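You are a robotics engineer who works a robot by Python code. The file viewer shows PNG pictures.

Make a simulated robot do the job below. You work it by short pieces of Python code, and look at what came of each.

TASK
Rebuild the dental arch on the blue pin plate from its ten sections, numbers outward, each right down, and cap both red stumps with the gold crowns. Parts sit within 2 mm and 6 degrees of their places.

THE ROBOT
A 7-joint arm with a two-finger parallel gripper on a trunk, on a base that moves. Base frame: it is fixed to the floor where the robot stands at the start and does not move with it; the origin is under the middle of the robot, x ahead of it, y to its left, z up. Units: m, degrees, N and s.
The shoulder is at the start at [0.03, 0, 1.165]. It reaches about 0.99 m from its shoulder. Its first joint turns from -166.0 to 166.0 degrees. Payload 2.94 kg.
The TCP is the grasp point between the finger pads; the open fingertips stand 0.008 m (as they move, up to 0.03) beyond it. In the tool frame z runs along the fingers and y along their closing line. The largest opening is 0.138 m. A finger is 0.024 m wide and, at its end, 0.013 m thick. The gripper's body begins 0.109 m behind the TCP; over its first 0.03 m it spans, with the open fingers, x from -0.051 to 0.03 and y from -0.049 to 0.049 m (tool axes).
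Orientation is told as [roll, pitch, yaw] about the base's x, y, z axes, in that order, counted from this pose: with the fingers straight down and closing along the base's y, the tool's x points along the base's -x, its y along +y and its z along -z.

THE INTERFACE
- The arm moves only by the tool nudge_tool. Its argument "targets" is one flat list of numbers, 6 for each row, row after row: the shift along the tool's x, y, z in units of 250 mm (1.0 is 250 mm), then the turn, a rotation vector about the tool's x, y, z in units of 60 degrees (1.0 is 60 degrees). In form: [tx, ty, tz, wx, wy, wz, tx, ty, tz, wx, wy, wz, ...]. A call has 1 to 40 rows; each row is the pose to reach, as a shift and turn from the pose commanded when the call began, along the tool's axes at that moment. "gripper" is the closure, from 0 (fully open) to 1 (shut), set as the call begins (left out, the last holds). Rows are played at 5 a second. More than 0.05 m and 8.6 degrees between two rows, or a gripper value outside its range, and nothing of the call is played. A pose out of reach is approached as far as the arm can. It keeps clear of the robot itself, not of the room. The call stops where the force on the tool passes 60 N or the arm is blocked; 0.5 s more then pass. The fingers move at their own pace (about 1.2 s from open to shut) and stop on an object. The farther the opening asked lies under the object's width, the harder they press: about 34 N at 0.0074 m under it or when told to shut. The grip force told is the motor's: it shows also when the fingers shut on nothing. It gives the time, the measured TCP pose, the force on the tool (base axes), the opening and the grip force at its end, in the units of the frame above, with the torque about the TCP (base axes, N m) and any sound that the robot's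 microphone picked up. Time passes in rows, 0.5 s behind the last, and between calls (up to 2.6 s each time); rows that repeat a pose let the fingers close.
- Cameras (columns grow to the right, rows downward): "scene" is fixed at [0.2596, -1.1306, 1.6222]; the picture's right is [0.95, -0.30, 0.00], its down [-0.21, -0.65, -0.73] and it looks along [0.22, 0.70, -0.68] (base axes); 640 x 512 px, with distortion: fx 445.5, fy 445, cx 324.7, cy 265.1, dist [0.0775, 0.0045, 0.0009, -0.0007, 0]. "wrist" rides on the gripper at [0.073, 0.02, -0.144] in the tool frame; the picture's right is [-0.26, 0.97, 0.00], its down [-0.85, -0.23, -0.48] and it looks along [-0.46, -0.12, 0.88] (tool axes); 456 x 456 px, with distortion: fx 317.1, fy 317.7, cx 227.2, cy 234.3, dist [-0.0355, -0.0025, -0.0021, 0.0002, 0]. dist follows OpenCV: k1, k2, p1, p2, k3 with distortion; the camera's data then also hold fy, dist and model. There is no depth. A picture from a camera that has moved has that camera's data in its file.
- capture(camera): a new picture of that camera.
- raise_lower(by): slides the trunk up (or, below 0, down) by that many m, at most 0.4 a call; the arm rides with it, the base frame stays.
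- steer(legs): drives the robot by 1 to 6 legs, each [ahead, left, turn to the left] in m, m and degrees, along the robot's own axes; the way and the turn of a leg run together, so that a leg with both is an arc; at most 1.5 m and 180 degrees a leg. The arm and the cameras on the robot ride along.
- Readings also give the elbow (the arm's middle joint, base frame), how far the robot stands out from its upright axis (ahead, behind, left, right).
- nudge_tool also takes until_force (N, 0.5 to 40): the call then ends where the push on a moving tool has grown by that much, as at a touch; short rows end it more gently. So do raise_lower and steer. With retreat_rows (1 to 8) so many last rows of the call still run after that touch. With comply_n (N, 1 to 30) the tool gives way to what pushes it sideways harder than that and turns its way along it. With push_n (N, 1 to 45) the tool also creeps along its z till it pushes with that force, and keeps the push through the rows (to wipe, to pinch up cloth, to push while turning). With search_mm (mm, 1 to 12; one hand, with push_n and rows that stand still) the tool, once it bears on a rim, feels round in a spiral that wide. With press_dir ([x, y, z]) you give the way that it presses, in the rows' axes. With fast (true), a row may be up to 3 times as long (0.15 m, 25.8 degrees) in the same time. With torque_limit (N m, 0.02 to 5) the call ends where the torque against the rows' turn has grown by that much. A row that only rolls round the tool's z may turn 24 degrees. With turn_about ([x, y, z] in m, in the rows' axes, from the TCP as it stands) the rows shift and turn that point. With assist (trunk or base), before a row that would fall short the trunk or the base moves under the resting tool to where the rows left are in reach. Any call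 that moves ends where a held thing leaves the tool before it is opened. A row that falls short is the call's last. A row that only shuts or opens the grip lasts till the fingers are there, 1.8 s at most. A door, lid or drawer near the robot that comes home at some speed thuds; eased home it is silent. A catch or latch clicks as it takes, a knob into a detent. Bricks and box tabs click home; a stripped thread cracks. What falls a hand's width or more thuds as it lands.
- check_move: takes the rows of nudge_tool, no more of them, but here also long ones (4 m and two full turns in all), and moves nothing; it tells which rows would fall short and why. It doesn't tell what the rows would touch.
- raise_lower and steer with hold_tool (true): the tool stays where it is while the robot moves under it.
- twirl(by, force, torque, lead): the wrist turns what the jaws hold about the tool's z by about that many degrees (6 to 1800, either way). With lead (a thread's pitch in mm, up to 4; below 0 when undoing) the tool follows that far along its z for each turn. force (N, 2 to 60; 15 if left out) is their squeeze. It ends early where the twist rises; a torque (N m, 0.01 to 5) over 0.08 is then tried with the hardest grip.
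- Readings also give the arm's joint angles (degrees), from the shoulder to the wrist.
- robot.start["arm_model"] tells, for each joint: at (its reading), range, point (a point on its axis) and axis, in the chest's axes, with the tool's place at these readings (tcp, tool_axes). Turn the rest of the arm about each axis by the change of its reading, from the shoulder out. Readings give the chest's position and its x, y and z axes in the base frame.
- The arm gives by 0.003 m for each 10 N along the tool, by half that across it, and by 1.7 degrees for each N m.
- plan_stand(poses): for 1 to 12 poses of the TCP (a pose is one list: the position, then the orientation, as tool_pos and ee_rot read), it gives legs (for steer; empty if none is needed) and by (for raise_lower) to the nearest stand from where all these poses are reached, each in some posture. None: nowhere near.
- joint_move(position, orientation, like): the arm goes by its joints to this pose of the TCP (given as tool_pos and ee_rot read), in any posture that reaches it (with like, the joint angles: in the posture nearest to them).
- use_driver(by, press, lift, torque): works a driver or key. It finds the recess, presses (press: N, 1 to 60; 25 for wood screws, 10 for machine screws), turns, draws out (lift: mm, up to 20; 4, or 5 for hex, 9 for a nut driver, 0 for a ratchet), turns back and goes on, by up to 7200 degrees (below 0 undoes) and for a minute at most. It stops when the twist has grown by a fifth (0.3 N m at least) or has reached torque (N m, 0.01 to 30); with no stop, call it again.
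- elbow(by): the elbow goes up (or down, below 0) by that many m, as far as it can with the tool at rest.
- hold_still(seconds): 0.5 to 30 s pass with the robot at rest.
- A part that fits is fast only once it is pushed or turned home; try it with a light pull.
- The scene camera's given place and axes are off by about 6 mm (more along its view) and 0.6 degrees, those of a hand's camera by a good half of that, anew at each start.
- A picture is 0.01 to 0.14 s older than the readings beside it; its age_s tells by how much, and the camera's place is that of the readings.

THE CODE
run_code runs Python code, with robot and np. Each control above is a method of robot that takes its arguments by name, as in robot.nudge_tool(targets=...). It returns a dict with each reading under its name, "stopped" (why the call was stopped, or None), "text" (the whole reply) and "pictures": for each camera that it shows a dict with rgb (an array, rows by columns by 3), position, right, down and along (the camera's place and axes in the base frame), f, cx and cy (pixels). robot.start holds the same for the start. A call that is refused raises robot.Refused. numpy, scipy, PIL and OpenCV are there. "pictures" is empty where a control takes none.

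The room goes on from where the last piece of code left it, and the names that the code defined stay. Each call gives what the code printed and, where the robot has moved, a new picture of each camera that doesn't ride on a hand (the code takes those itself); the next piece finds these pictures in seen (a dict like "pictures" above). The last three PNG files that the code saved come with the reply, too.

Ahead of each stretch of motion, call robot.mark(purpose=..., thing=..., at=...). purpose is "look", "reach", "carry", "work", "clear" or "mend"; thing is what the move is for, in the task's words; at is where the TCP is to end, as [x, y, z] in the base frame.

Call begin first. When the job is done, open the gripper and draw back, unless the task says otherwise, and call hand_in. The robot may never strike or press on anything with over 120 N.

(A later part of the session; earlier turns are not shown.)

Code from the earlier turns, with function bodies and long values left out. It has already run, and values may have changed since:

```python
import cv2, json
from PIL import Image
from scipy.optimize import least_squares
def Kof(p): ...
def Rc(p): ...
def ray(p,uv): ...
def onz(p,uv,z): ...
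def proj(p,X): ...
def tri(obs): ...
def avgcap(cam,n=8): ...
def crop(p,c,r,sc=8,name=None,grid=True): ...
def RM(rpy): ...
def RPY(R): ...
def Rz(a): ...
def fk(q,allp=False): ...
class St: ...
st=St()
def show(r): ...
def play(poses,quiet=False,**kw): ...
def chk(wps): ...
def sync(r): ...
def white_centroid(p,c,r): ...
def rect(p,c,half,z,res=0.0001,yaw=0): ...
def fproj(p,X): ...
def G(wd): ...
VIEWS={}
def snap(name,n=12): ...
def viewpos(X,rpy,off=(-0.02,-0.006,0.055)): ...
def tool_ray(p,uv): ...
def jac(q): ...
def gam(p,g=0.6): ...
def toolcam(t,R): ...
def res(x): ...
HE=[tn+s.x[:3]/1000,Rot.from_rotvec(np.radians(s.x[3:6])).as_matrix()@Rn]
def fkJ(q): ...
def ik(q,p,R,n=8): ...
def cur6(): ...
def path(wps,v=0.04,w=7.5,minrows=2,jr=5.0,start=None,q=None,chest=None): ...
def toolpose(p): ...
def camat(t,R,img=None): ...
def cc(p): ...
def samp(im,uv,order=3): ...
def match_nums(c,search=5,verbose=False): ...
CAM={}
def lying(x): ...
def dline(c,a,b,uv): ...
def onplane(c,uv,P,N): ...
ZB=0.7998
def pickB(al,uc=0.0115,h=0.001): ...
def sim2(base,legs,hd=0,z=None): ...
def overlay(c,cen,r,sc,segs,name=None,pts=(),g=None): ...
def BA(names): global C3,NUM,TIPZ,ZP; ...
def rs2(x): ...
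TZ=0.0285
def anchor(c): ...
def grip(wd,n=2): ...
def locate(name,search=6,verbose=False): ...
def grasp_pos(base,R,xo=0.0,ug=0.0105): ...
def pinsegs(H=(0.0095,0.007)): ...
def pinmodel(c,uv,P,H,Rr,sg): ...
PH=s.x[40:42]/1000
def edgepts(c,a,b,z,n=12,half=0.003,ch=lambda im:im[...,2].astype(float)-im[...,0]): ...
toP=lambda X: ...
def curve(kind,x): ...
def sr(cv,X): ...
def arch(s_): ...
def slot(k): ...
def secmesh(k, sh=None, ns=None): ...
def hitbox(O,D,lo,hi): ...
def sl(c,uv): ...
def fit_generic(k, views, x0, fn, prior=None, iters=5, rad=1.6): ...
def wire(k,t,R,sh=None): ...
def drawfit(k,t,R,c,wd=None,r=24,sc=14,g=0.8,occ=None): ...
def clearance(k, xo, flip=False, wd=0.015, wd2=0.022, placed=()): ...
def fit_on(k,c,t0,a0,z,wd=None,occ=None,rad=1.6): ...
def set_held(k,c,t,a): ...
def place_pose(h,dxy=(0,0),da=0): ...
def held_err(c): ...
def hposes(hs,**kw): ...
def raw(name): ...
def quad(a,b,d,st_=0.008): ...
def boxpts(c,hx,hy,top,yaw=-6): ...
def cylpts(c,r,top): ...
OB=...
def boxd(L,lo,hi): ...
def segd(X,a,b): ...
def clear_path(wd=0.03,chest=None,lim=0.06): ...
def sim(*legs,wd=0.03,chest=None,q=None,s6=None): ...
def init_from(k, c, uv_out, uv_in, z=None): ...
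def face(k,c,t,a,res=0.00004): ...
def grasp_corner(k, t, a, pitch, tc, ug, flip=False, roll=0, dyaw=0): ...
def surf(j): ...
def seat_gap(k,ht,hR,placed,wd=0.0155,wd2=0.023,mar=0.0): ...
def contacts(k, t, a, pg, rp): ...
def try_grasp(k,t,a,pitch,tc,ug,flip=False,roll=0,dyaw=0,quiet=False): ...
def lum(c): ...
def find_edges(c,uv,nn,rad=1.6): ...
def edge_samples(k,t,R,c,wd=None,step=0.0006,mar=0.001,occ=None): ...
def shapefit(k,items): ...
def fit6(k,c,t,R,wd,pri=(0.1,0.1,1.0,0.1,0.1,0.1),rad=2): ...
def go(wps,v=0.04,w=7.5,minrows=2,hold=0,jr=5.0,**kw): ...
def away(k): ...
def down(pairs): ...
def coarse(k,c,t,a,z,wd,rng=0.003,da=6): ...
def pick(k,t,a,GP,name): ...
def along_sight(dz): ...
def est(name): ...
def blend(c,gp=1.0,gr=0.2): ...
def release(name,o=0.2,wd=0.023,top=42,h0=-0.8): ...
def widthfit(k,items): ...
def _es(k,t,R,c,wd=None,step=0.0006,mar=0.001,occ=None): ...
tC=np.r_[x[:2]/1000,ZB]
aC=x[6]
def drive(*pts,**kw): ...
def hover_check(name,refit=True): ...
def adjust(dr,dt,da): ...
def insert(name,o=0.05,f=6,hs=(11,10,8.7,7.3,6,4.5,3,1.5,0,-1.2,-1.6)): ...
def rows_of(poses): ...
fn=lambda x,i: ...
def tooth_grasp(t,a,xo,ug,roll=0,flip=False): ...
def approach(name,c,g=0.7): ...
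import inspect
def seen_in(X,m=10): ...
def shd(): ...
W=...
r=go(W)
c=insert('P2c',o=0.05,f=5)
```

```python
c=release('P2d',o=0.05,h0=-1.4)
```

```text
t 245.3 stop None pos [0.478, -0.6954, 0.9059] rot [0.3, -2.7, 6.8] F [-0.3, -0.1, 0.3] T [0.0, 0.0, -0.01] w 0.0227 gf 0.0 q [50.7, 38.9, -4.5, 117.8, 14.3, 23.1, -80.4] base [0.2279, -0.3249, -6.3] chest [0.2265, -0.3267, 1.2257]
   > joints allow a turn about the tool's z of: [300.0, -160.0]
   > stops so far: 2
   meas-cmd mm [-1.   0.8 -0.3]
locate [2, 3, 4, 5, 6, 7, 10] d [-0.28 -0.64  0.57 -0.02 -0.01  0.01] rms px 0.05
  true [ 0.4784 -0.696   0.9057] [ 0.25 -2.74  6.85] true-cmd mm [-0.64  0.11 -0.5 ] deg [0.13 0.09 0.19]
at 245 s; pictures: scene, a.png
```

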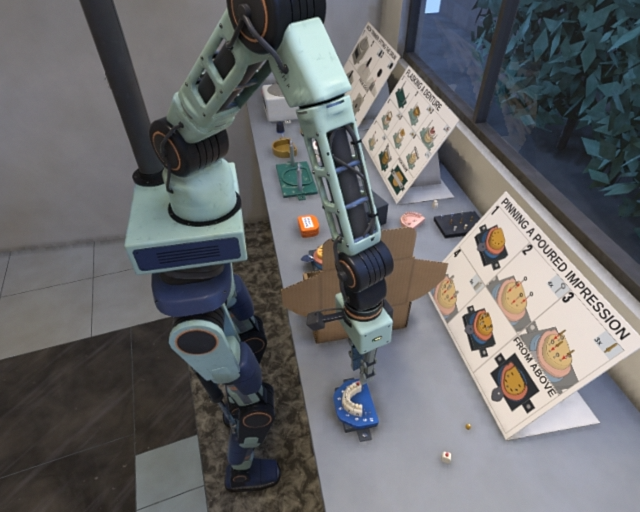

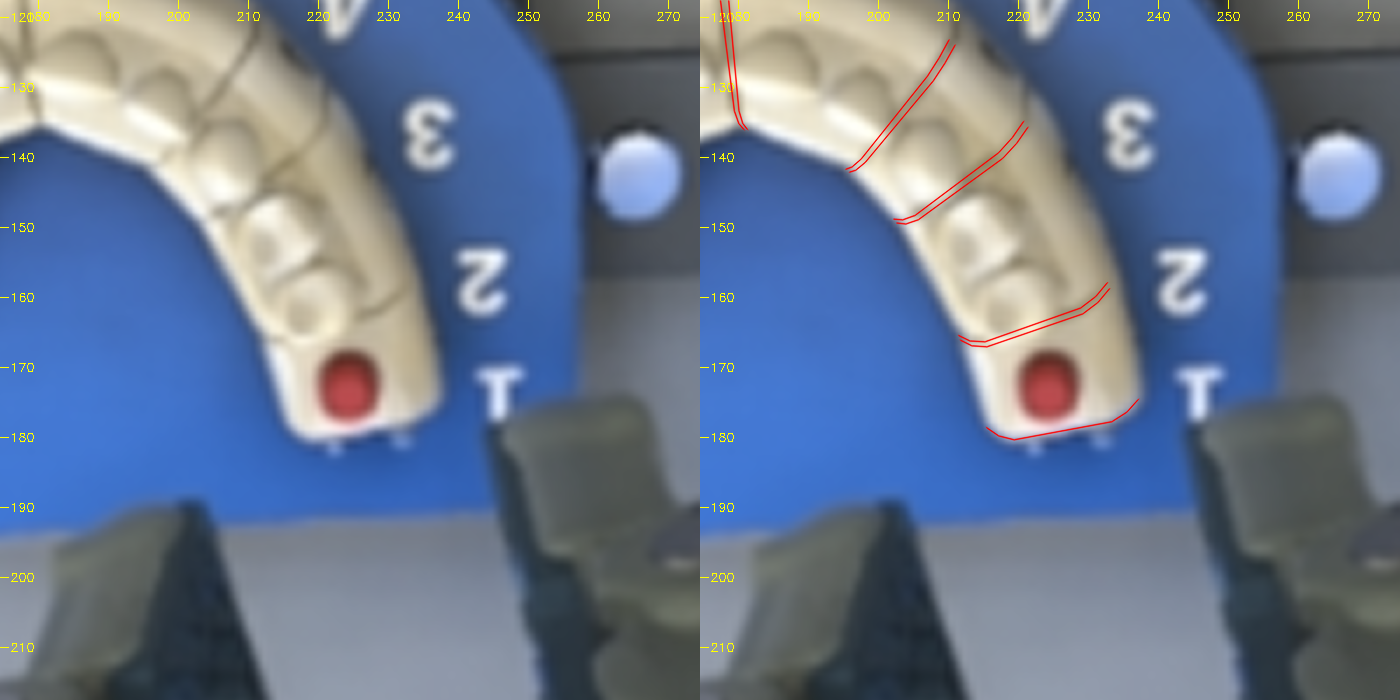

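```python
GP=dict(pitch=0,tc=0.0038,ug=0.009)
GP=dict(pitch=-1,tc=0.004,ug=0.009)
pg,rp,ht,hR=try_grasp(1,tC,aC,**GP); rp[2]-=360; print(pg,rp)
rv=(-15,-1,rp[2]); pv=viewpos(tC+[0,0,0.01],rv,(-0.005,-0.003,0.075)); print(pv)
W=[((0.505,-0.745,0.945),(0,-2,-20)),((0.565,-0.85,0.94),(-8,-1,-95)),(pv,rv)]
sim(W,[(pg+[0,0,0.028],rp),(pg,rp)]); chk(W); print(shd())
```

```text
(-1, 0.004, 0.009, 0, 0) width 15.1  t-4.3..4.0 u9.4..13.9 t-4.4..4.2 u9.4..13.9 stands high by {}
[ 0.5769 -0.8711  0.8375] [   0.       -1.     -123.0513]
[ 0.6031 -0.8719  0.8814]
32 rows q [ 42.  89. -41.  20.  34.  89.  63.] margin [114.  29. 106.  18. 130.  26.  92.] elbow [ 0.48 -0.61  1.21] err 0.0
   clear: {'lid': (0.041, 'forearm', 149)}
21 rows q [ 35.  74. -35.  64.  43.  53.  42.] margin [122.  29. 106.  18. 121.  26. 109.] elbow [ 0.51 -0.58  1.3 ] err 0.0
   clear: {'lid': (0.041, 'forearm', 0)}
32 rows
every row is in reach
0.375
at 245 s; pictures: scene
```

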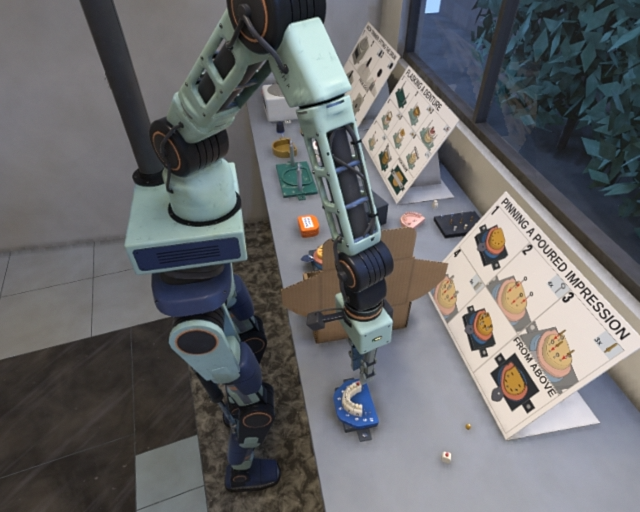

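```python
for k in (1,9): Vv=secmesh(k)[0]; print(k,(Vv[[0,-1]][:,[0,7],:2]*1e3).round(2).tolist())
def uarm():
    ch,Ca=np.array(st.r['chest position']),np.array(st.r['chest axes']).T; out={}
    for nme in('lid','poster1','poster2'):
        out[nme]=round(min(segd(OB[nme],*(fkJ(q)[3]@Ca.T+ch)[[1,3]]).min() for q in st.Q[::5])-0.065,3)
    return out
def camdir(p,rpy,X):
    d=p+RM(rpy)@HE[0]-X; return d/np.linalg.norm(d)
n=Rz(aC)[:,0]
for rv,off in [((-8,-8,-135),(-0.005,-0.003,0.075)),((-8,-3,-138),(-0.01,-0.003,0.075)),((-6,-3,-142),(-0.01,-0.003,0.075)),((-10,-3,-130),(-0.01,-0.003,0.075))]:
    pv=viewpos(tC+[0,0,0.01],rv,off); print(rv,pv,'cos',camdir(pv,rv,tC+n*0.0075+[0,0,0.005])@n)
    W=[((0.505,-0.745,0.945),(0,-2,-20)),((0.565,-0.85,0.94),(-4,-2,-100)),(pv,rv)]
    sim(W); print(uarm())
```

```text
1 [[[7.3, -5.37], [-7.61, -4.42]], [[7.3, 5.38], [-7.61, 4.41]]]
9 [[[7.26, -5.64], [-7.64, -4.5]], [[7.27, 5.6], [-7.63, 4.54]]]
(-8, -8, -135) [ 0.6012 -0.8637  0.8822] cos 0.27299988244810053
24 rows q [ 30.  78. -45.  51.  38.  69.  67.] margin [114.  40. 102.  29. 126.  46.  92.] elbow [ 0.53 -0.56  1.27] err 0.0
   clear: {}
{'lid': np.float64(0.094), 'poster1': np.float64(0.355), 'poster2': np.float64(0.603)}
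(-8, -3, -138) [ 0.6002 -0.8657  0.883 ] cos 0.2766496794738213
24 rows q [ 34.  79. -42.  48.  40.  72.  67.] margin [114.  39. 105.  29. 124.  43.  92.] elbow [ 0.52 -0.58  1.27] err 0.0
   clear: {}
{'lid': np.float64(0.088), 'poster1': np.float64(0.363), 'poster2': np.float64(0.622)}
(-6, -3, -142) [ 0.5986 -0.865   0.8835] cos 0.26802286806159115
23 rows q [ 32.  77. -43.  53.  42.  69.  69.] margin [114.  41. 104.  29. 122.  46.  92.] elbow [ 0.52 -0.57  1.28] err 0.0
   clear: {}
{'lid': np.float64(0.095), 'poster1': np.float64(0.366), 'poster2': np.float64(0.62)}
(-10, -3, -130) [ 0.6021 -0.8647  0.8825] cos 0.2606069944819908
25 rows q [ 34.  80. -42.  45.  38.  74.  62.] margin [114.  38. 105.  29. 126.  41.  92.] elbow [ 0.52 -0.58  1.26] err 0.0
   clear: {}
{'lid': np.float64(0.085), 'poster1': np.float64(0.361), 'poster2': np.float64(0.62)}
at 245 s; pictures: none, as the robot has not moved
```

```python
rv=(-10,-7,-140); pv=viewpos(tC+[0,0,0.01],rv,(-0.008,-0.003,0.072)); print(camdir(pv,rv,tC+n*0.0075+[0,0,0.005])@n)
W=[((0.505,-0.745,0.945),(0,-2,-22)),((0.568,-0.845,0.94),(-5,-4,-105)),(pv,rv)]
sim(W); u=uarm(); print(u); assert u['lid']>0.05
robot.mark(purpose='reach',thing='arch section 1',at=pv.tolist())
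r=go(W,gripper=G(0.03))
V=snap('C1'); c=est('C1')
t1,a1=coarse(1,c,tC,aC,ZB,0.03,0.004,9)
Image.fromarray(np.hstack([cv2.resize(V['rgb'],(720,720),interpolation=cv2.INTER_CUBIC),drawfit(1,t1,Rz(a1),c,0.03,30,12)])).save('a.png'); Image.fromarray(face(1,c,t1,a1)).save('b.png')
```

```text
0.33589808752009487
27 rows q [ 33.  82. -45.  42.  39.  76.  74.] margin [114.  36. 102.  29. 125.  39.  92.] elbow [ 0.52 -0.58  1.25] err 0.0
   clear: {}
{'lid': np.float64(0.076), 'poster1': np.float64(0.35), 'poster2': np.float64(0.608)}
t 251.1 stop None pos [0.6044, -0.866, 0.8797] rot [-10.0, -6.8, -140.2] F [1.1, -0.2, -0.1] T [-0.04, 0.05, -0.04] w 0.0294 gf 0.0 q [33.2, 81.5, -44.4, 42.8, 38.2, 75.5, 73.7] base [0.2279, -0.3249, -6.3] chest [0.2265, -0.3266, 1.2255]
   > joints allow a turn about the tool's z of: [100.0, -260.0]
   > stops so far: 2
   meas-cmd mm [0.8 0.2 1. ]
dz read 0.43 gain 0.56 dxy [0.7 0. ] drot [ 0.05 -0.17 -0.14]
fit [ 581.71 -865.11  327.87] rms 0.29 n 61 sd [0.09 0.06 0.59]
at 251 s; pictures: scene, a.png, b.png
```

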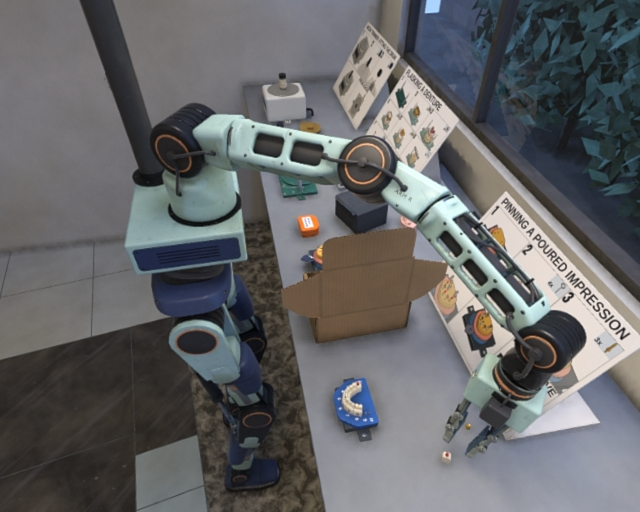

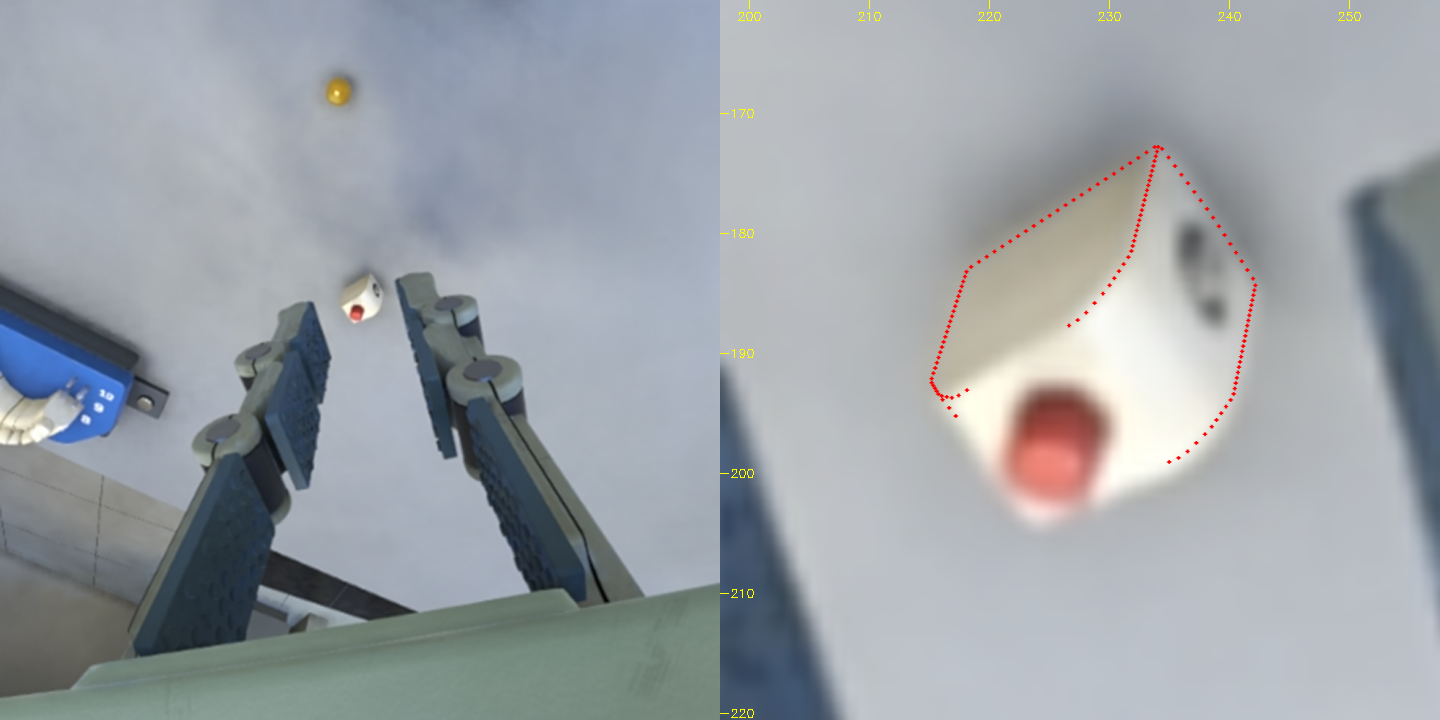

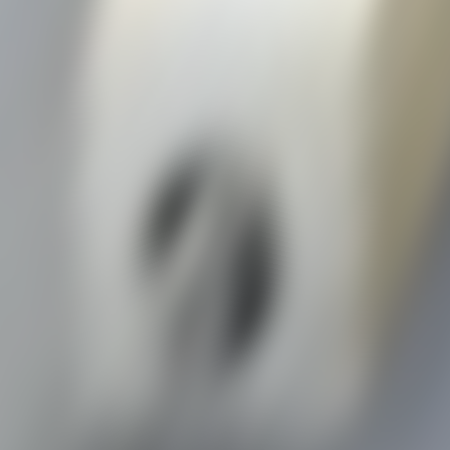

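```python
from PIL import ImageFont,ImageDraw
import glob
fs=glob.glob('/usr/**/DejaVuSans*.ttf',recursive=True); print(fs[:4])
def glyph(s):
    try: f=ImageFont.truetype([x for x in fs if x.endswith('DejaVuSans-Bold.ttf')][0],200); sw=0
    except Exception: f=ImageFont.load_default(200); sw=5
    im=Image.new('L',(500,400)); ImageDraw.Draw(im).text((50,50),s,255,font=f,stroke_width=sw); a=np.array(im.crop(im.getbbox()),np.float32)/255
    if s=='1' and sw:
        a=np.zeros((146,103),np.float32); a[:,34:70]=1; a[120:]=1; a[5:30,:34]=1
    return a
def numtest(k,c,t,a,cands=('1','2','9','10','6')):
    R=Rz(a); n=R[:,0]; P0=t+n*0.0075; cen=fproj(c,P0+[0,0,0.007])[0].round().astype(int); S=6; r=9
    g=(np.arange((2*r+1)*S)+0.5)/S-0.5-r; U,Vv=np.meshgrid(g+cen[0],g+cen[1])
    src=np.array([[-.005,0],[.005,0],[.005,.014],[-.005,.014]]); H=cv2.getPerspectiveTransform(fproj(c,P0+src[:,:1]*R[:,1]+src[:,1:]*R[:,2]).astype(np.float32),(src*1e3).astype(np.float32))
    YZ=cv2.perspectiveTransform(np.stack([U,Vv],-1).astype(np.float32),H); ds=lambda A:A.reshape(2*r+1,S,2*r+1,S).mean((1,3))
    m=(np.abs(ds(YZ[...,0]))<4.3)&(ds(YZ[...,1])>1.8)&(ds(YZ[...,1])<15); I=c['rgb'][cen[1]-r:cen[1]+r+1,cen[0]-r:cen[0]+r+1].astype(float).mean(2); ims=[I]
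    for s in cands:
        Gl=glyph(s); best=None
        for h in (5.5,6.5,7.5):
          for y0 in np.arange(-0.9,1,0.3):
            for z0 in np.arange(5.5,8.6,0.5):
                sc=Gl.shape[0]/h; A=cv2.remap(Gl,((YZ[...,0]-y0)*sc+Gl.shape[1]/2).astype(np.float32),((z0-YZ[...,1])*sc+Gl.shape[0]/2).astype(np.float32),cv2.INTER_LINEAR); A=ds(cv2.GaussianBlur(A,(0,0),0.55*S))
                M=np.stack([np.ones_like(A),ds(YZ[...,0]),ds(YZ[...,1]),A],-1); x=np.linalg.lstsq(M[m],I[m],rcond=None)[0]; e=np.std(M[m]@x-I[m])
                if best is None or e<best[0]: best=(e,h,y0,z0,x[3],np.where(m,M@x,I))
        print(s,np.round(best[:5],1)); ims.append(best[5])
    return cv2.resize(np.hstack(ims).clip(0,255).astype(np.uint8),None,fx=12,fy=12,interpolation=cv2.INTER_CUBIC)
o1=numtest(2,CAM['E1'],np.array([.50397,-.06745,ZB]),142.92); o2=numtest(1,c,t1,a1)
Image.fromarray(np.vstack([o1,o2])).save('a.png')
fit_on(9,c,t1,a1,ZB,0.03)
crop(V,(215,57),16,24,'b.png')
```

```text
[]
1 [ 11.8   7.5   0.9   6.5 -43.3]
2 [  5.6   7.5  -0.3   6.  -70.5]
9 [ 10.9   7.5  -0.3   6.5 -46.6]
10 [ 14.    5.5  -0.9   8.5 -34.1]
6 [ 11.8   6.5  -0.    8.  -43.9]
1 [ 17.5   7.5   0.9   7.  -96.1]
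2 [  15.9    7.5   -0.3    6.5 -112.2]
9 [  10.6    7.5   -0.3    7.  -110.2]
10 [ 21.8   5.5  -0.9   7.5 -97.9]
6 [  13.     7.5   -0.6    7.5 -104.7]
fit [ 581.55 -865.16  327.15] rms 0.2 n 80 sd [0.08 0.05 0.54]
at 251 s; pictures: a.png, b.png
```

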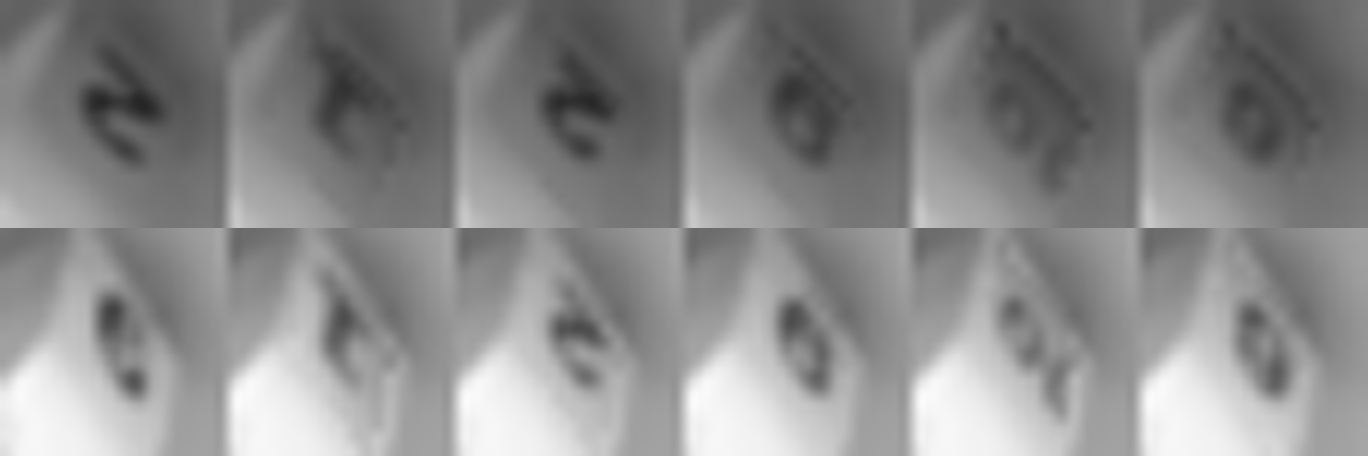

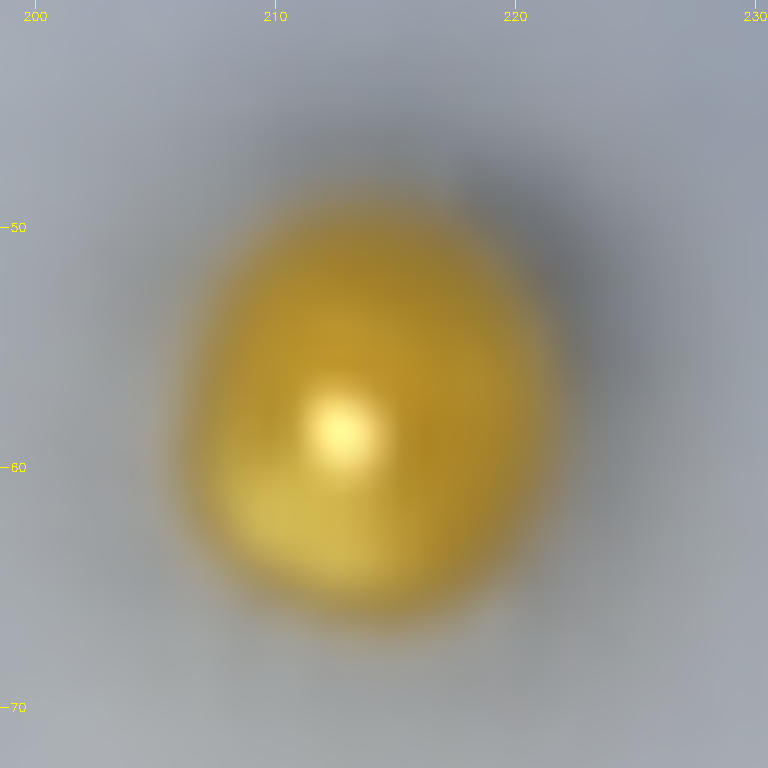

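```python
t1,a1=fit_on(9,c,t1,a1,ZB,0.03)
GP=dict(pitch=1,tc=-0.004,ug=0.009)
for tc in(-0.005,-0.0055,-0.006): try_grasp(9,t1,a1,1,tc,0.009)
pg,rp,ht,hR=try_grasp(9,t1,a1,**GP); rp[2]-=360
W=[(pg+[0,0,0.028],rp)]; sim(W,[(pg,rp)])
robot.mark(purpose='reach',thing='arch section 9',at=pg.tolist())
r=go(W,jr=7)
V=snap('C2'); c=est('C2')
t2,a2=coarse(9,c,t1,a1,ZB,0.03,0.003,3)
Image.fromarray(np.hstack([cv2.resize(V['rgb'],(720,720),interpolation=cv2.INTER_CUBIC),drawfit(9,t2,Rz(a2),c,0.03,30,12)])).save('a.png')
```

```text
fit [ 581.55 -865.16  327.15] rms 0.2 n 80 sd [0.08 0.05 0.54]
(1, -0.005, 0.009, 0, 0) width 15.1  t-4.2..4.2 u9.4..13.9 t-4.5..4.5 u9.4..13.9 stands high by {}
(1, -0.0055, 0.009, 0, 0) width 15.1  t-4.2..4.2 u9.4..13.9 t-4.5..4.5 u9.4..13.9 stands high by {}
(1, -0.006, 0.009, 0, 0) width 15.1  t-4.2..4.2 u9.4..13.9 t-4.5..4.5 u9.4..13.9 stands high by {}
(1, -0.004, 0.009, 0, 0) width 15.1  t-4.2..4.2 u9.4..13.9 t-4.3..4.5 u9.4..13.9 stands high by {}
12 rows q [ 34.  71. -36.  66.  43.  56.  42.] margin [130.  36. 103.  40. 121.  39.  98.] elbow [ 0.51 -0.57  1.32] err 0.0
   clear: {}
4 rows q [ 34.  74. -35.  65.  44.  54.  42.] margin [130.  44. 111.  63. 120.  59. 130.] elbow [ 0.51 -0.57  1.3 ] err 0.0
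   clear: {}
t 253.6 stop None pos [0.5852, -0.8589, 0.8664] rot [0.2, 0.7, -122.9] F [-0.4, -0.2, 0.1] T [-0.02, -0.01, -0.01] w 0.0294 gf 0.0 q [33.0, 71.1, -37.2, 67.1, 44.9, 55.8, 40.6] base [0.2279, -0.325, -6.3] chest [0.2264, -0.3265, 1.2259]
   > joints allow a turn about the tool's z of: [140.0, -260.0]
   > stops so far: 2
   meas-cmd mm [-0.2  0.1  0.9]
dz read 1.32 gain 0.38 dxy [0.  0.5] drot [-0.31 -0.07 -0.06]
fit [ 580.91 -864.32  326.74] rms 0.17 n 92 sd [0.05 0.04 0.51]
at 254 s; pictures: scene, a.png
```

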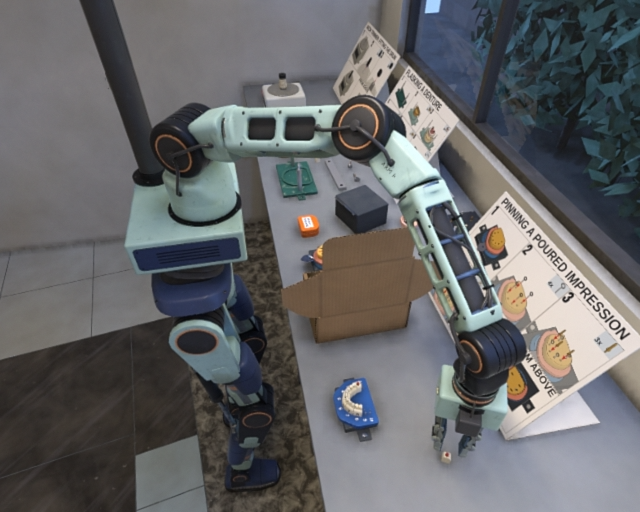

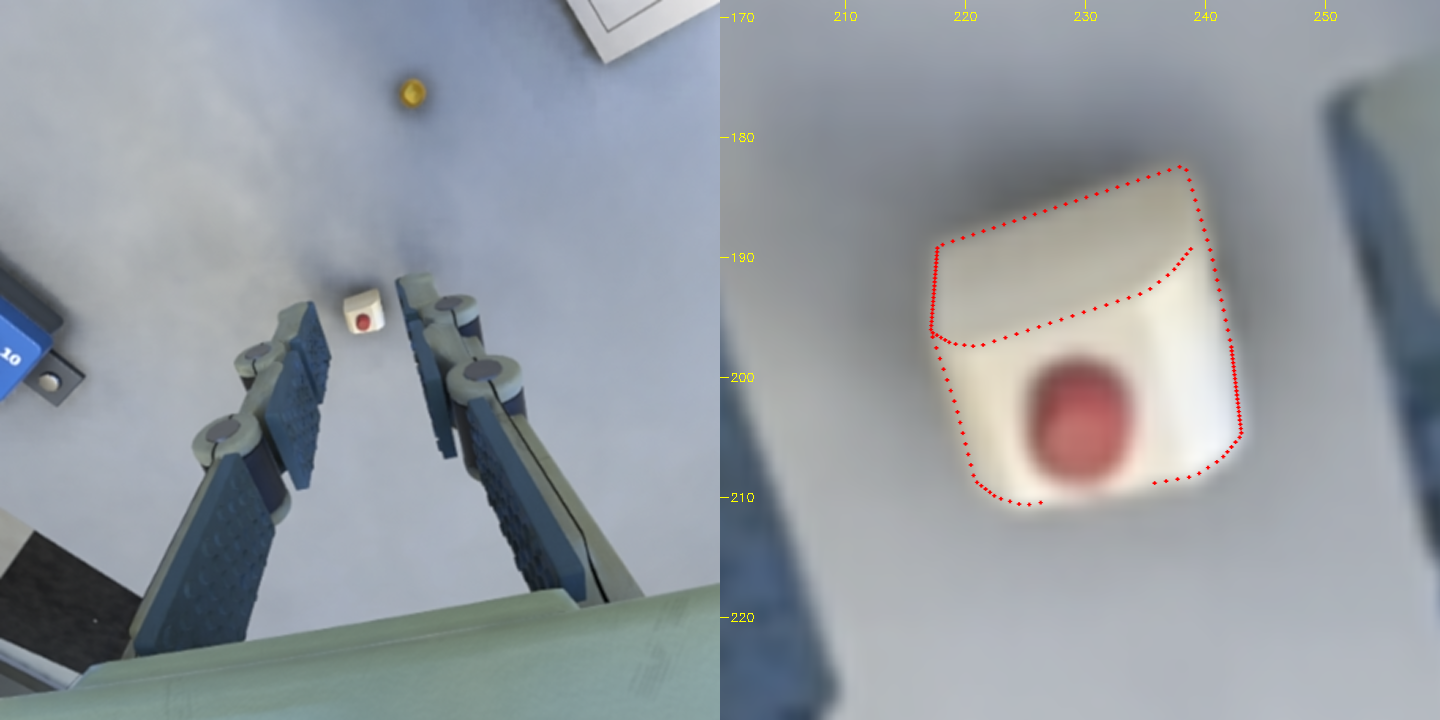

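```python
GP=dict(pitch=1,tc=-0.0043,ug=0.009)
c=pick(9,t2,a2,GP,'C3')
X1,res=tri([(CAM['C1'],(213.8,57.5)),(CAM['C2'],(261.5,58.5)),(CAM['W3'],(211.5,390)),(CAM['B3'],(29,162)),(CAM['B4'],(20,155.5)),(CAM['P4b'],(42,233.5))]); print(X1,res)
def topview(c,X,r=0.009,res=0.00004,a=0):
    u,v=np.meshgrid(np.arange(-r,r,res),np.arange(r,-r,-res)); P=np.stack([u,v,0*u],-1).reshape(-1,3)@Rz(a).T+X
    uv=fproj(c,P).reshape(*u.shape,2).astype(np.float32); o=cv2.remap(c['rgb'],uv[...,0],uv[...,1],cv2.INTER_LANCZOS4)
    for i in np.arange(0,2*r,0.001): j=int(i/res); o[:6,j]=o[j,:6]=(255,255,0)
    return o
Image.fromarray(np.hstack([topview(CAM[n],X1) for n in('C1','C2','C3')])).save('b.png'); print(seen_in(X1))
```

```text
(1, -0.0043, 0.009, 0, 0) width 15.1  t-4.2..4.2 u9.4..13.9 t-4.5..4.5 u9.4..13.9 stands high by {}
t 256.1 stop None pos [0.5867, -0.8582, 0.8359] rot [0.0, 1.0, -123.4] F [0.0, -0.1, 0.1] T [-0.01, -0.01, -0.01] w 0.0152 gf 23.9 q [33.7, 74.4, -36.1, 65.2, 45.6, 54.4, 41.4] base [0.2279, -0.325, -6.3] chest [0.2264, -0.3266, 1.2259]
   > mean force: [-0.02, -0.01, 0.08]
   > joints allow a turn about the tool's z of: [140.0, -260.0]
   > stops so far: 2
   meas-cmd mm [ 2.   0.2 -1.6]
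dz read -0.58 gain 0.3 dxy [2.6 0.2] drot [-0.06  0.04 -0.13]
fit [ 579.73 -865.75  326.89] rms 0.22 n 35 sd [0.26 0.16 1.08]
fit6 [ 0.12  0.13  0.02  0.65  0.72 -0.1 ] rms 0.2 n 34 sd [0.41 0.18 0.4  0.36 1.89 1.15]
in hand [-0.0094 -0.0001  0.0374] planned [-0.0077  0.0001  0.0376] yaw vs plan [ 0.07 -0.    0.29] {}
[ 0.6534 -0.8235  0.8032] [array([-0.5, -0. ]), array([0.8, 1. ]), array([-0. , -0.1]), array([-0.1,  0.2]), array([-1. , -0.3]), array([-0.3, -0.7])]
[('W0', array([125., 415.]), np.float64(0.847), 146, 30), ('W2', array([243., 255.]), np.float64(0.637), 170, 58), ('W3', array([211., 390.]), np.float64(0.369), 162, 35), ('B1', array([118., 312.]), np.float64(0.382), -159, 21), ('B3', array([ 29., 162.]), np.float64(0.407), 159, 25), ('B4', array([ 19., 155.]), np.float64(0.394), 157, 19), ('P8', array([310., 352.]), np.float64(0.354), 153, 40), ('P8b', array([312., 367.]), np.float64(0.346), 152, 38), ('P8c', array([317., 374.]), np.float64(0.341), 152, 37), ('P8d', array([318., 375.]), np.float64(0.34), 152, 36), ('P8e', array([318., 376.]), np.float64(0.339), 152, 36), ('P8f', array([307., 341.]), np.float64(0.365), 152, 41), ('P4', array([ 40., 215.]), np.float64(0.38), 171, 24), ('P4b', array([ 42., 233.]), np.float64(0.374), 171, 20), ('P4c', array([ 41., 243.]), np.float64(0.371), 171, 19), ('P4d', array([ 44., 207.]), np.float64(0.386), 171, 25), ('P3', array([133., 306.]), np.float64(0.392), 150, 37), ('P3b', array([124., 320.]), np.float64(0.381), 150, 35), ('P3c', array([119., 327.]), np.float64(0.374), 150, 33), ('P3d', array([137., 300.]), np.float64(0.398), 150, 38), ('P2', array([132., 339.]), np.float64(0.366), 152, 39), ('P2b', array([127., 355.]), np.float64(0.355), 152, 36), ('P2c', array([124., 367.]), np.float64(0.347), 152, 35), ('P2d',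 array([134., 333.]), np.float64(0.373), 152, 40), ('C1', array([213.,  57.]), np.float64(0.208), -26, 77), ('C2', array([262.,  59.]), np.float64(0.206), 146, 84), ('C3', array([269.,  57.]), np.float64(0.177), 147, 83)]
at 256 s; pictures: scene, a.png, b.png
```

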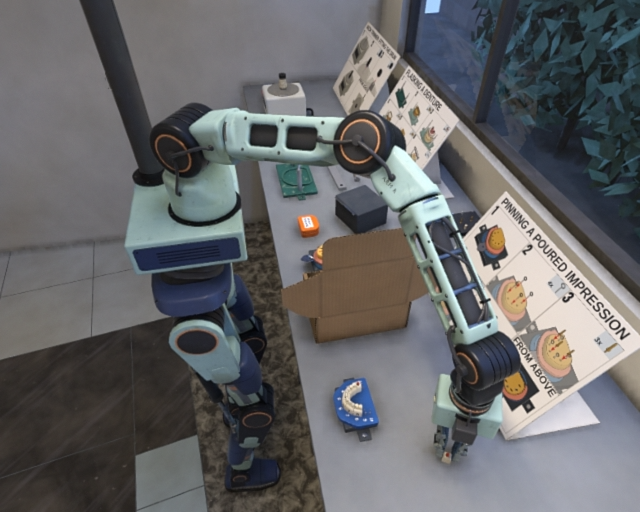

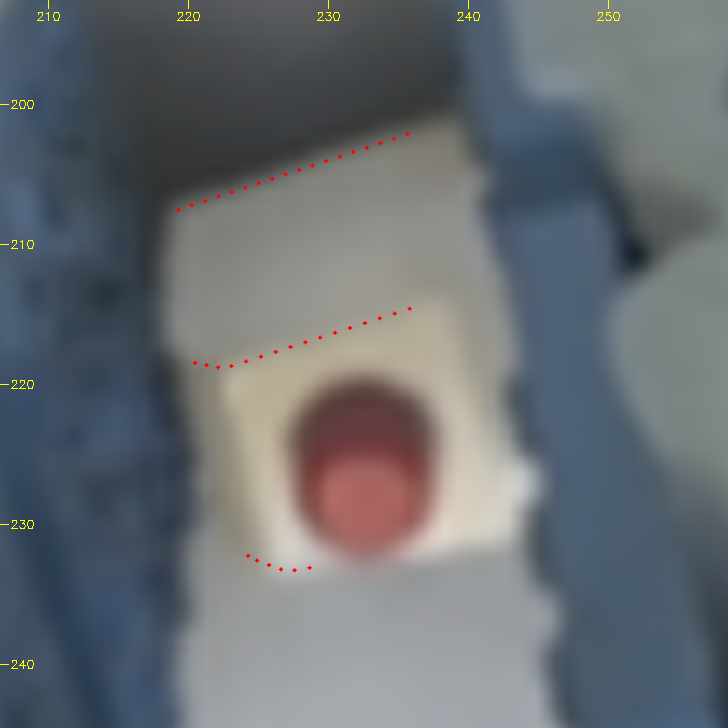

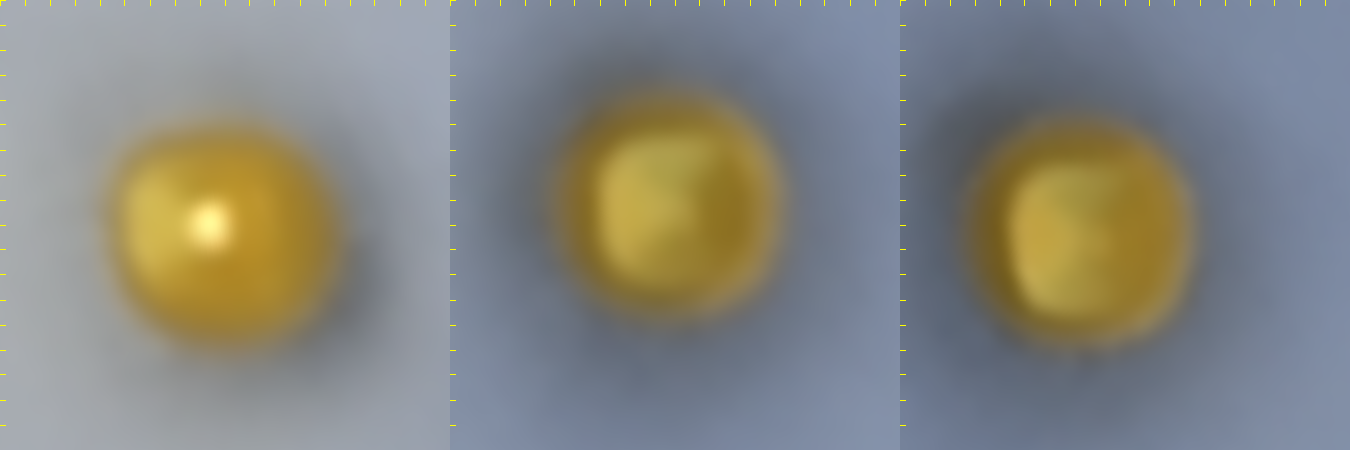

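```python
st.pyaw=-199
ph,rh=place_pose(0.033,away(9)*1.3); print(ph,rh)
W=[(st.p+[-0.002,0.002,0.04],(0,1,-126)),((0.535,-0.81,0.925),(0,1,-162)),(ph+[0.002,-0.002,0.02],rh+[0,0,2]),(ph,rh)]
sim(W,wd=0.015); chk(W)
robot.mark(purpose='carry',thing='arch section 9',at=place_pose(0)[0].tolist())
r=go(W,jr=6)
if not r['stopped']: c=hover_check('P9')
```

```text
[ 0.4764 -0.7531  0.8967] [  -0.0008    0.9262 -199.0699]
17 rows q [ 20.  58. -49. 107.  63.  46.  89.] margin [130.  44.  97.  40. 101.  58.  83.] elbow [ 0.53 -0.49  1.4 ] err 0.0
   clear: {}
17 rows
every row is in reach
t 259.7 stop None pos [0.4763, -0.7545, 0.8975] rot [-0.1, 0.7, 161.0] F [-0.2, 1.3, -0.4] T [-0.01, 0.0, -0.01] w 0.0152 gf 23.7 q [19.8, 58.1, -49.0, 106.9, 62.8, 46.7, 89.0] base [0.2279, -0.325, -6.3] chest [0.2264, -0.3267, 1.2259]
   > joints allow a turn about the tool's z of: [90.0, -360.0]
   > stops so far: 2
   meas-cmd mm [-0.1 -1.4  0.8]
locate [1] d [-0.54 -0.14  0.   -0.    0.    0.  ] rms px 0.0
  true [ 0.4761 -0.7542  0.8971] [ -0.06   0.72 160.97] true-cmd mm [-0.31 -1.03  0.45] deg [0.13 0.18 0.04]
section vs place (out,tang,up) mm [ 1.15  1.19 33.49] rot [-0.21  0.06  0.04]
in-hand refit [-0.4   0.14  0.21] 0.22 28 [0.28 0.07 1.05]
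at 260 s; pictures: scene, a.png
```

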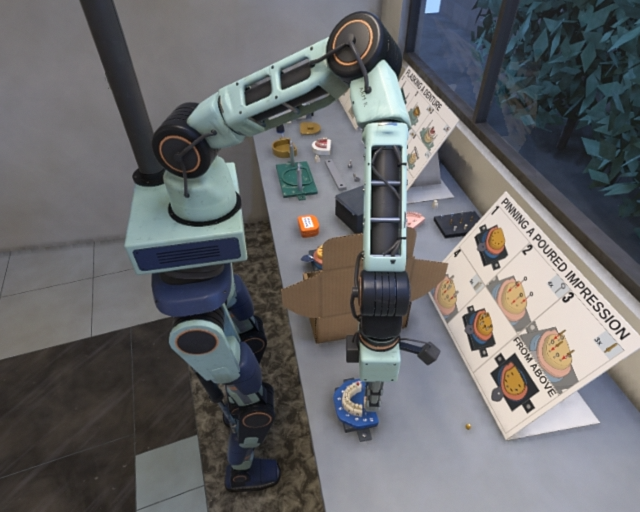

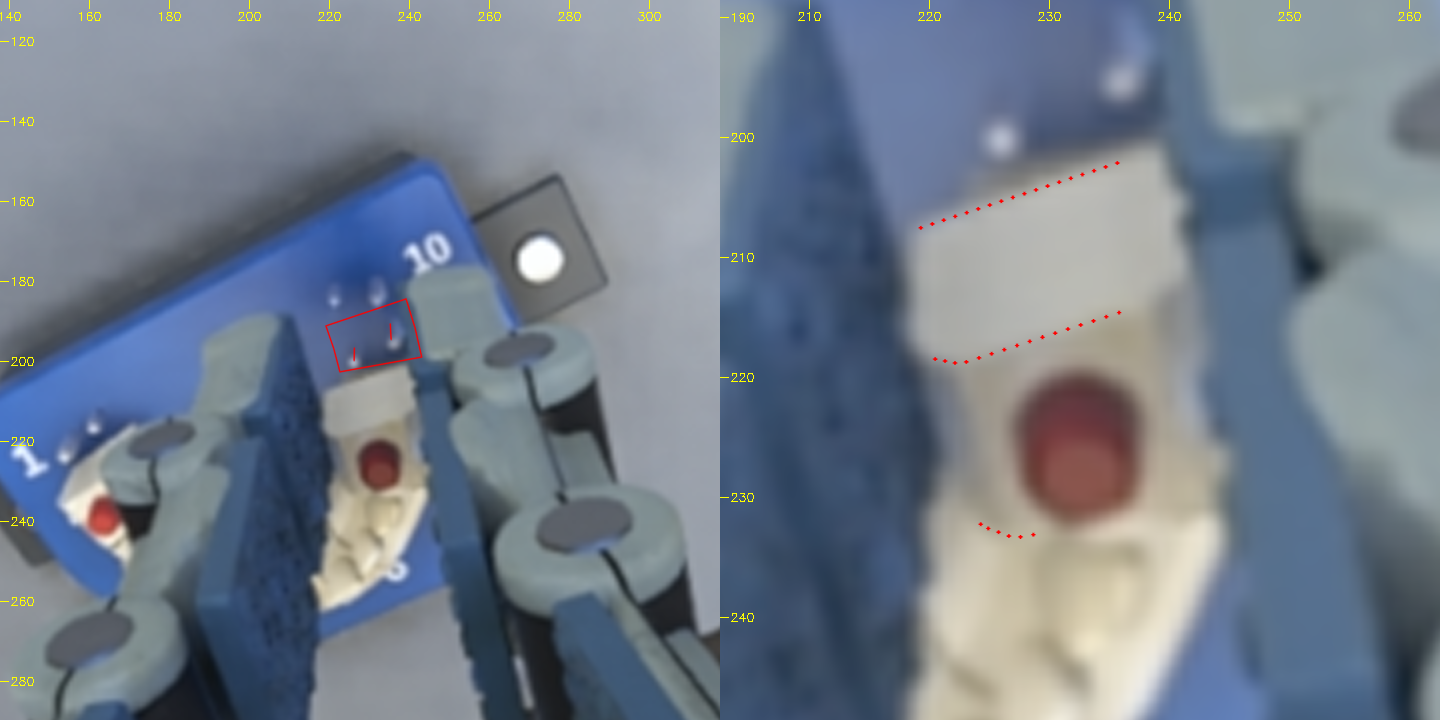

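```python
Image.fromarray(np.hstack([crop(gam(CAM[n],0.8),(232,215),24,14) for n in('C3','P9')])).save('a.png')
```

```text
at 260 s; pictures: a.png
```

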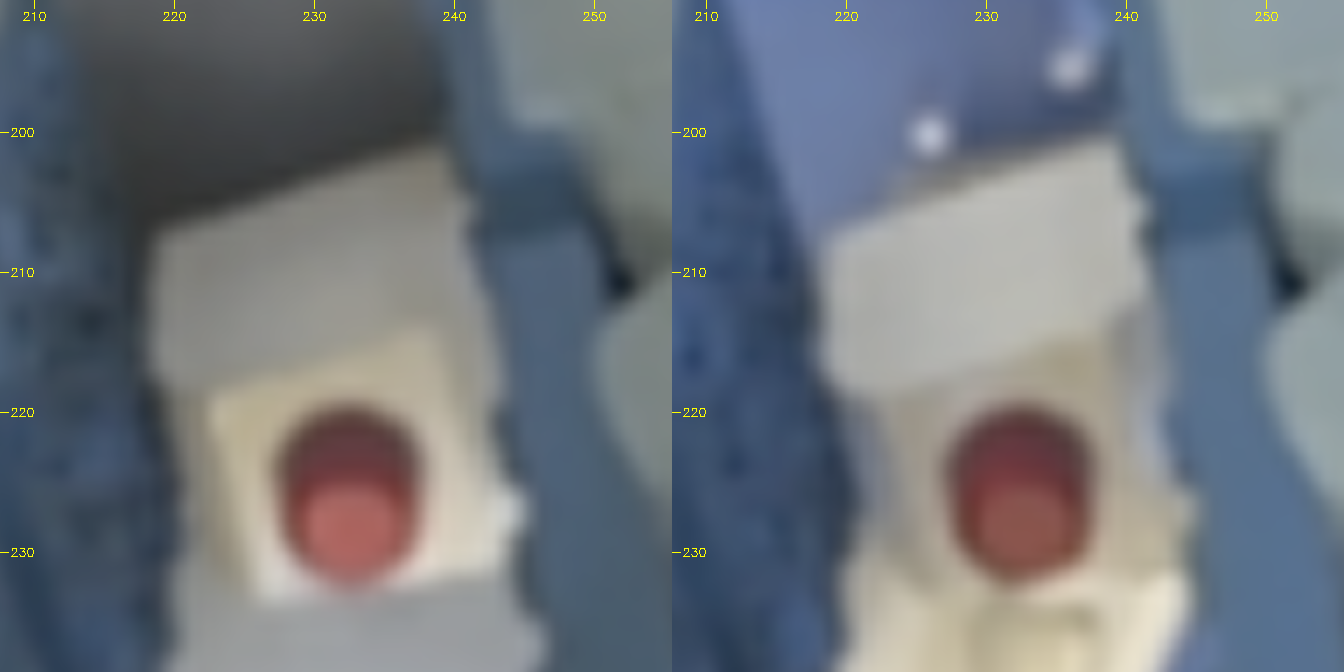

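```python
from scipy.spatial import ConvexHull
def sil(c,t,R,prof,n=72,m=48):
    # silhouette of a body of revolution: support points along m image directions
    an=np.arange(n)*2*np.pi/n; X=np.vstack([np.c_[r*np.cos(an),r*np.sin(an),np.full(n,z)] for r,z in prof])/1000
    uv=fproj(c,X@R.T+t); hull=uv[ConvexHull(uv).vertices]; hull=np.r_[hull,hull[:1]]; cen=uv.mean(0)
    d=np.c_[np.cos(np.arange(m)*2*np.pi/m),np.sin(np.arange(m)*2*np.pi/m)]; eq=ConvexHull(uv).equations
    den=d@eq[:,:2].T; rr=np.where(den>1e-6,-(eq[:,:2]@cen+eq[:,2])/np.maximum(den,1e-6),1e9); j=rr.argmin(1)
    return cen+d*rr.min(1)[:,None],eq[j,:2]
def fit_sil(views,x0,fn,prior=None,iters=5,keep=None):
    x=np.array(x0,float)
    for it in range(iters):
        ob=[]
        for i,c in enumerate(views):
            uv,nn=sil(c,*fn(x,i)); e,q=find_edges(c,uv,nn,1.6 if it<iters-2 else 1.1); ob.append((e,nn,q*(1 if keep is None else keep(uv,nn))))
        rs=lambda x:np.concatenate([((sil(c,*fn(x,i))[0]-e)*nn).sum(1)*q for i,(c,(e,nn,q)) in enumerate(zip(views,ob))]+([prior(x)] if prior else []))
        s_=least_squares(rs,x,loss='soft_l1',f_scale=0.25,diff_step=None); x=s_.x
    return x,np.sqrt(np.mean(s_.fun**2))
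tE3,aE3=np.array([.50362,-.06668,ZB]),143.92
S=[('E1',np.array([.50397,-.06745,ZB]),142.92),('E2',np.array([.50363,-.06652,ZB]),143.93),('E3',tE3,aE3),('C1',t1,a1),('C2',t2,a2),('P2d',*slot(2))]
x,e=fit_sil([CAM[s[0]] for s in S],[0.01,0.01,2.9,2.4,23],lambda x,i:(S[i][1]+Rz(S[i][2])@[x[0]/1e3,x[1]/1e3,0],np.eye(3),[(x[2],18.3),(x[3],x[4])])); print(x.round(2),e); STP=[(x[2],18.3),(x[3],x[4])]
def stump_off(c,t,R): return fit_sil([c],[0.01,0.01],lambda x,i:(t+R@[x[0]/1e3,x[1]/1e3,0],R,STP))
for s in S: print(s[0],stump_off(CAM[s[0]],s[1],Rz(s[2])))
for n_ in('C3','P9'): cc_=CAM[n_]; print(n_,stump_off(cc_,cc_['t']+cc_['R']@st.ht,cc_['R']@st.hR))
print('stump2 in P9',stump_off(CAM['P9'],slot(2)[0],np.eye(3)))
match_nums(CAM['P9'],3,True)
```

```text
[-0.36  0.05  3.02  2.82 22.37] 0.22208550358121748
E1 (array([-0.2429,  0.1016]), np.float64(0.12669536661205502))
E2 (array([-0.2913,  0.1027]), np.float64(0.08212266820856948))
E3 (array([-0.4129, -0.0525]), np.float64(0.28125366357203935))
C1 (array([-0.4832,  0.0228]), np.float64(0.11948940986074016))
C2 (array([-0.5759, -0.0123]), np.float64(0.12983618030414845))
P2d (array([-0.2001,  0.116 ]), np.float64(0.0651990738728419))
C3 (array([-0.3826, -0.0505]), np.float64(0.16908838706948454))
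P9 (array([-0.4026, -0.0563]), np.float64(0.18564158214677462))
stump2 in P9 (array([-0.164 ,  0.0783]), np.float64(0.35336592049569415))
1 [-0. -0.] 0.989
2 [1.89 0.51] 0.599
3 [-4.74 -2.79] 0.698
4 [1.71 1.21] 0.479
5 [-4.54 -1.03] 0.368
6 [-5.5  -1.72] 0.6
7 [5.89 8.91] 0.374
8 [ 2.99 -7.01] 0.499
9 [-2.7   5.64] 0.517
10 [0.4 0. ] 0.901
at 260 s; pictures: none, as the robot has not moved
```

```python
src=inspect.getsource(match_nums)
src=src.replace("        def rs(d,order=3):\n            v=samp(sub,base+d,order); return (v-v.mean())/(v.std()+1e-6)-t",
"""        ok=~finger_hides(c,NUM[k]+np.c_[gg[:,:2],0*gg[:,0]])
        if ok.mean()<0.55: continue
        t=t[ok]; t=(t-t.mean())/t.std(); base=base[ok]
        def rs(d,order=3):
            v=samp(sub,base+d,order); return (v-v.mean())/(v.std()+1e-6)-t""")
def finger_hides(c,X,mar=0.0018):
    t,R=st.tp; wd=st.wdp; L=(X-t)@R; o=HE[0]; hid=np.zeros(len(X),bool)
    for z in np.linspace(-0.03,TZ,24):
        P=o+(L-o)*((z-o[2])/(L[:,2]-o[2]))[:,None]; ay=np.abs(P[:,1]); th=0.0125 if z>0.005 else 0.022
        hid|=(np.abs(P[:,0])<0.012+mar)&(ay>wd/2-mar)&(ay<wd/2+th+mar)
    return hid
exec(src); _locate0=locate
def locate(name,search=6,verbose=False):
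    st.tp=toolpose(VIEWS[name]); st.wdp=VIEWS[name]['r']['gripper_width']; return _locate0(name,search,verbose)
c=locate('P9',6,True); held_err(c)
Image.fromarray(overlay(c,(215,200),(75,45),9,pinsegs(PH)[16:20]+pinsegs(PH)[0:2])).save('a.png')
```

```text
1 [-0.62 -0.45] 0.989
6 [-6.2  -2.24] 0.626
10 [-0.23 -0.58] 0.981
locate [1, 10] d [-0.58  0.15 -0.49 -0.01  0.    0.06] rms px 0.02
  true [ 0.4761 -0.7539  0.8967] [ -0.05   0.72 161.02] true-cmd mm [-0.36 -0.74 -0.04] deg [0.12 0.18 0.09]
section vs place (out,tang,up) mm [ 0.9   1.06 33.  ] rot [-0.2   0.05  0.09]
at 260 s; pictures: a.png
```

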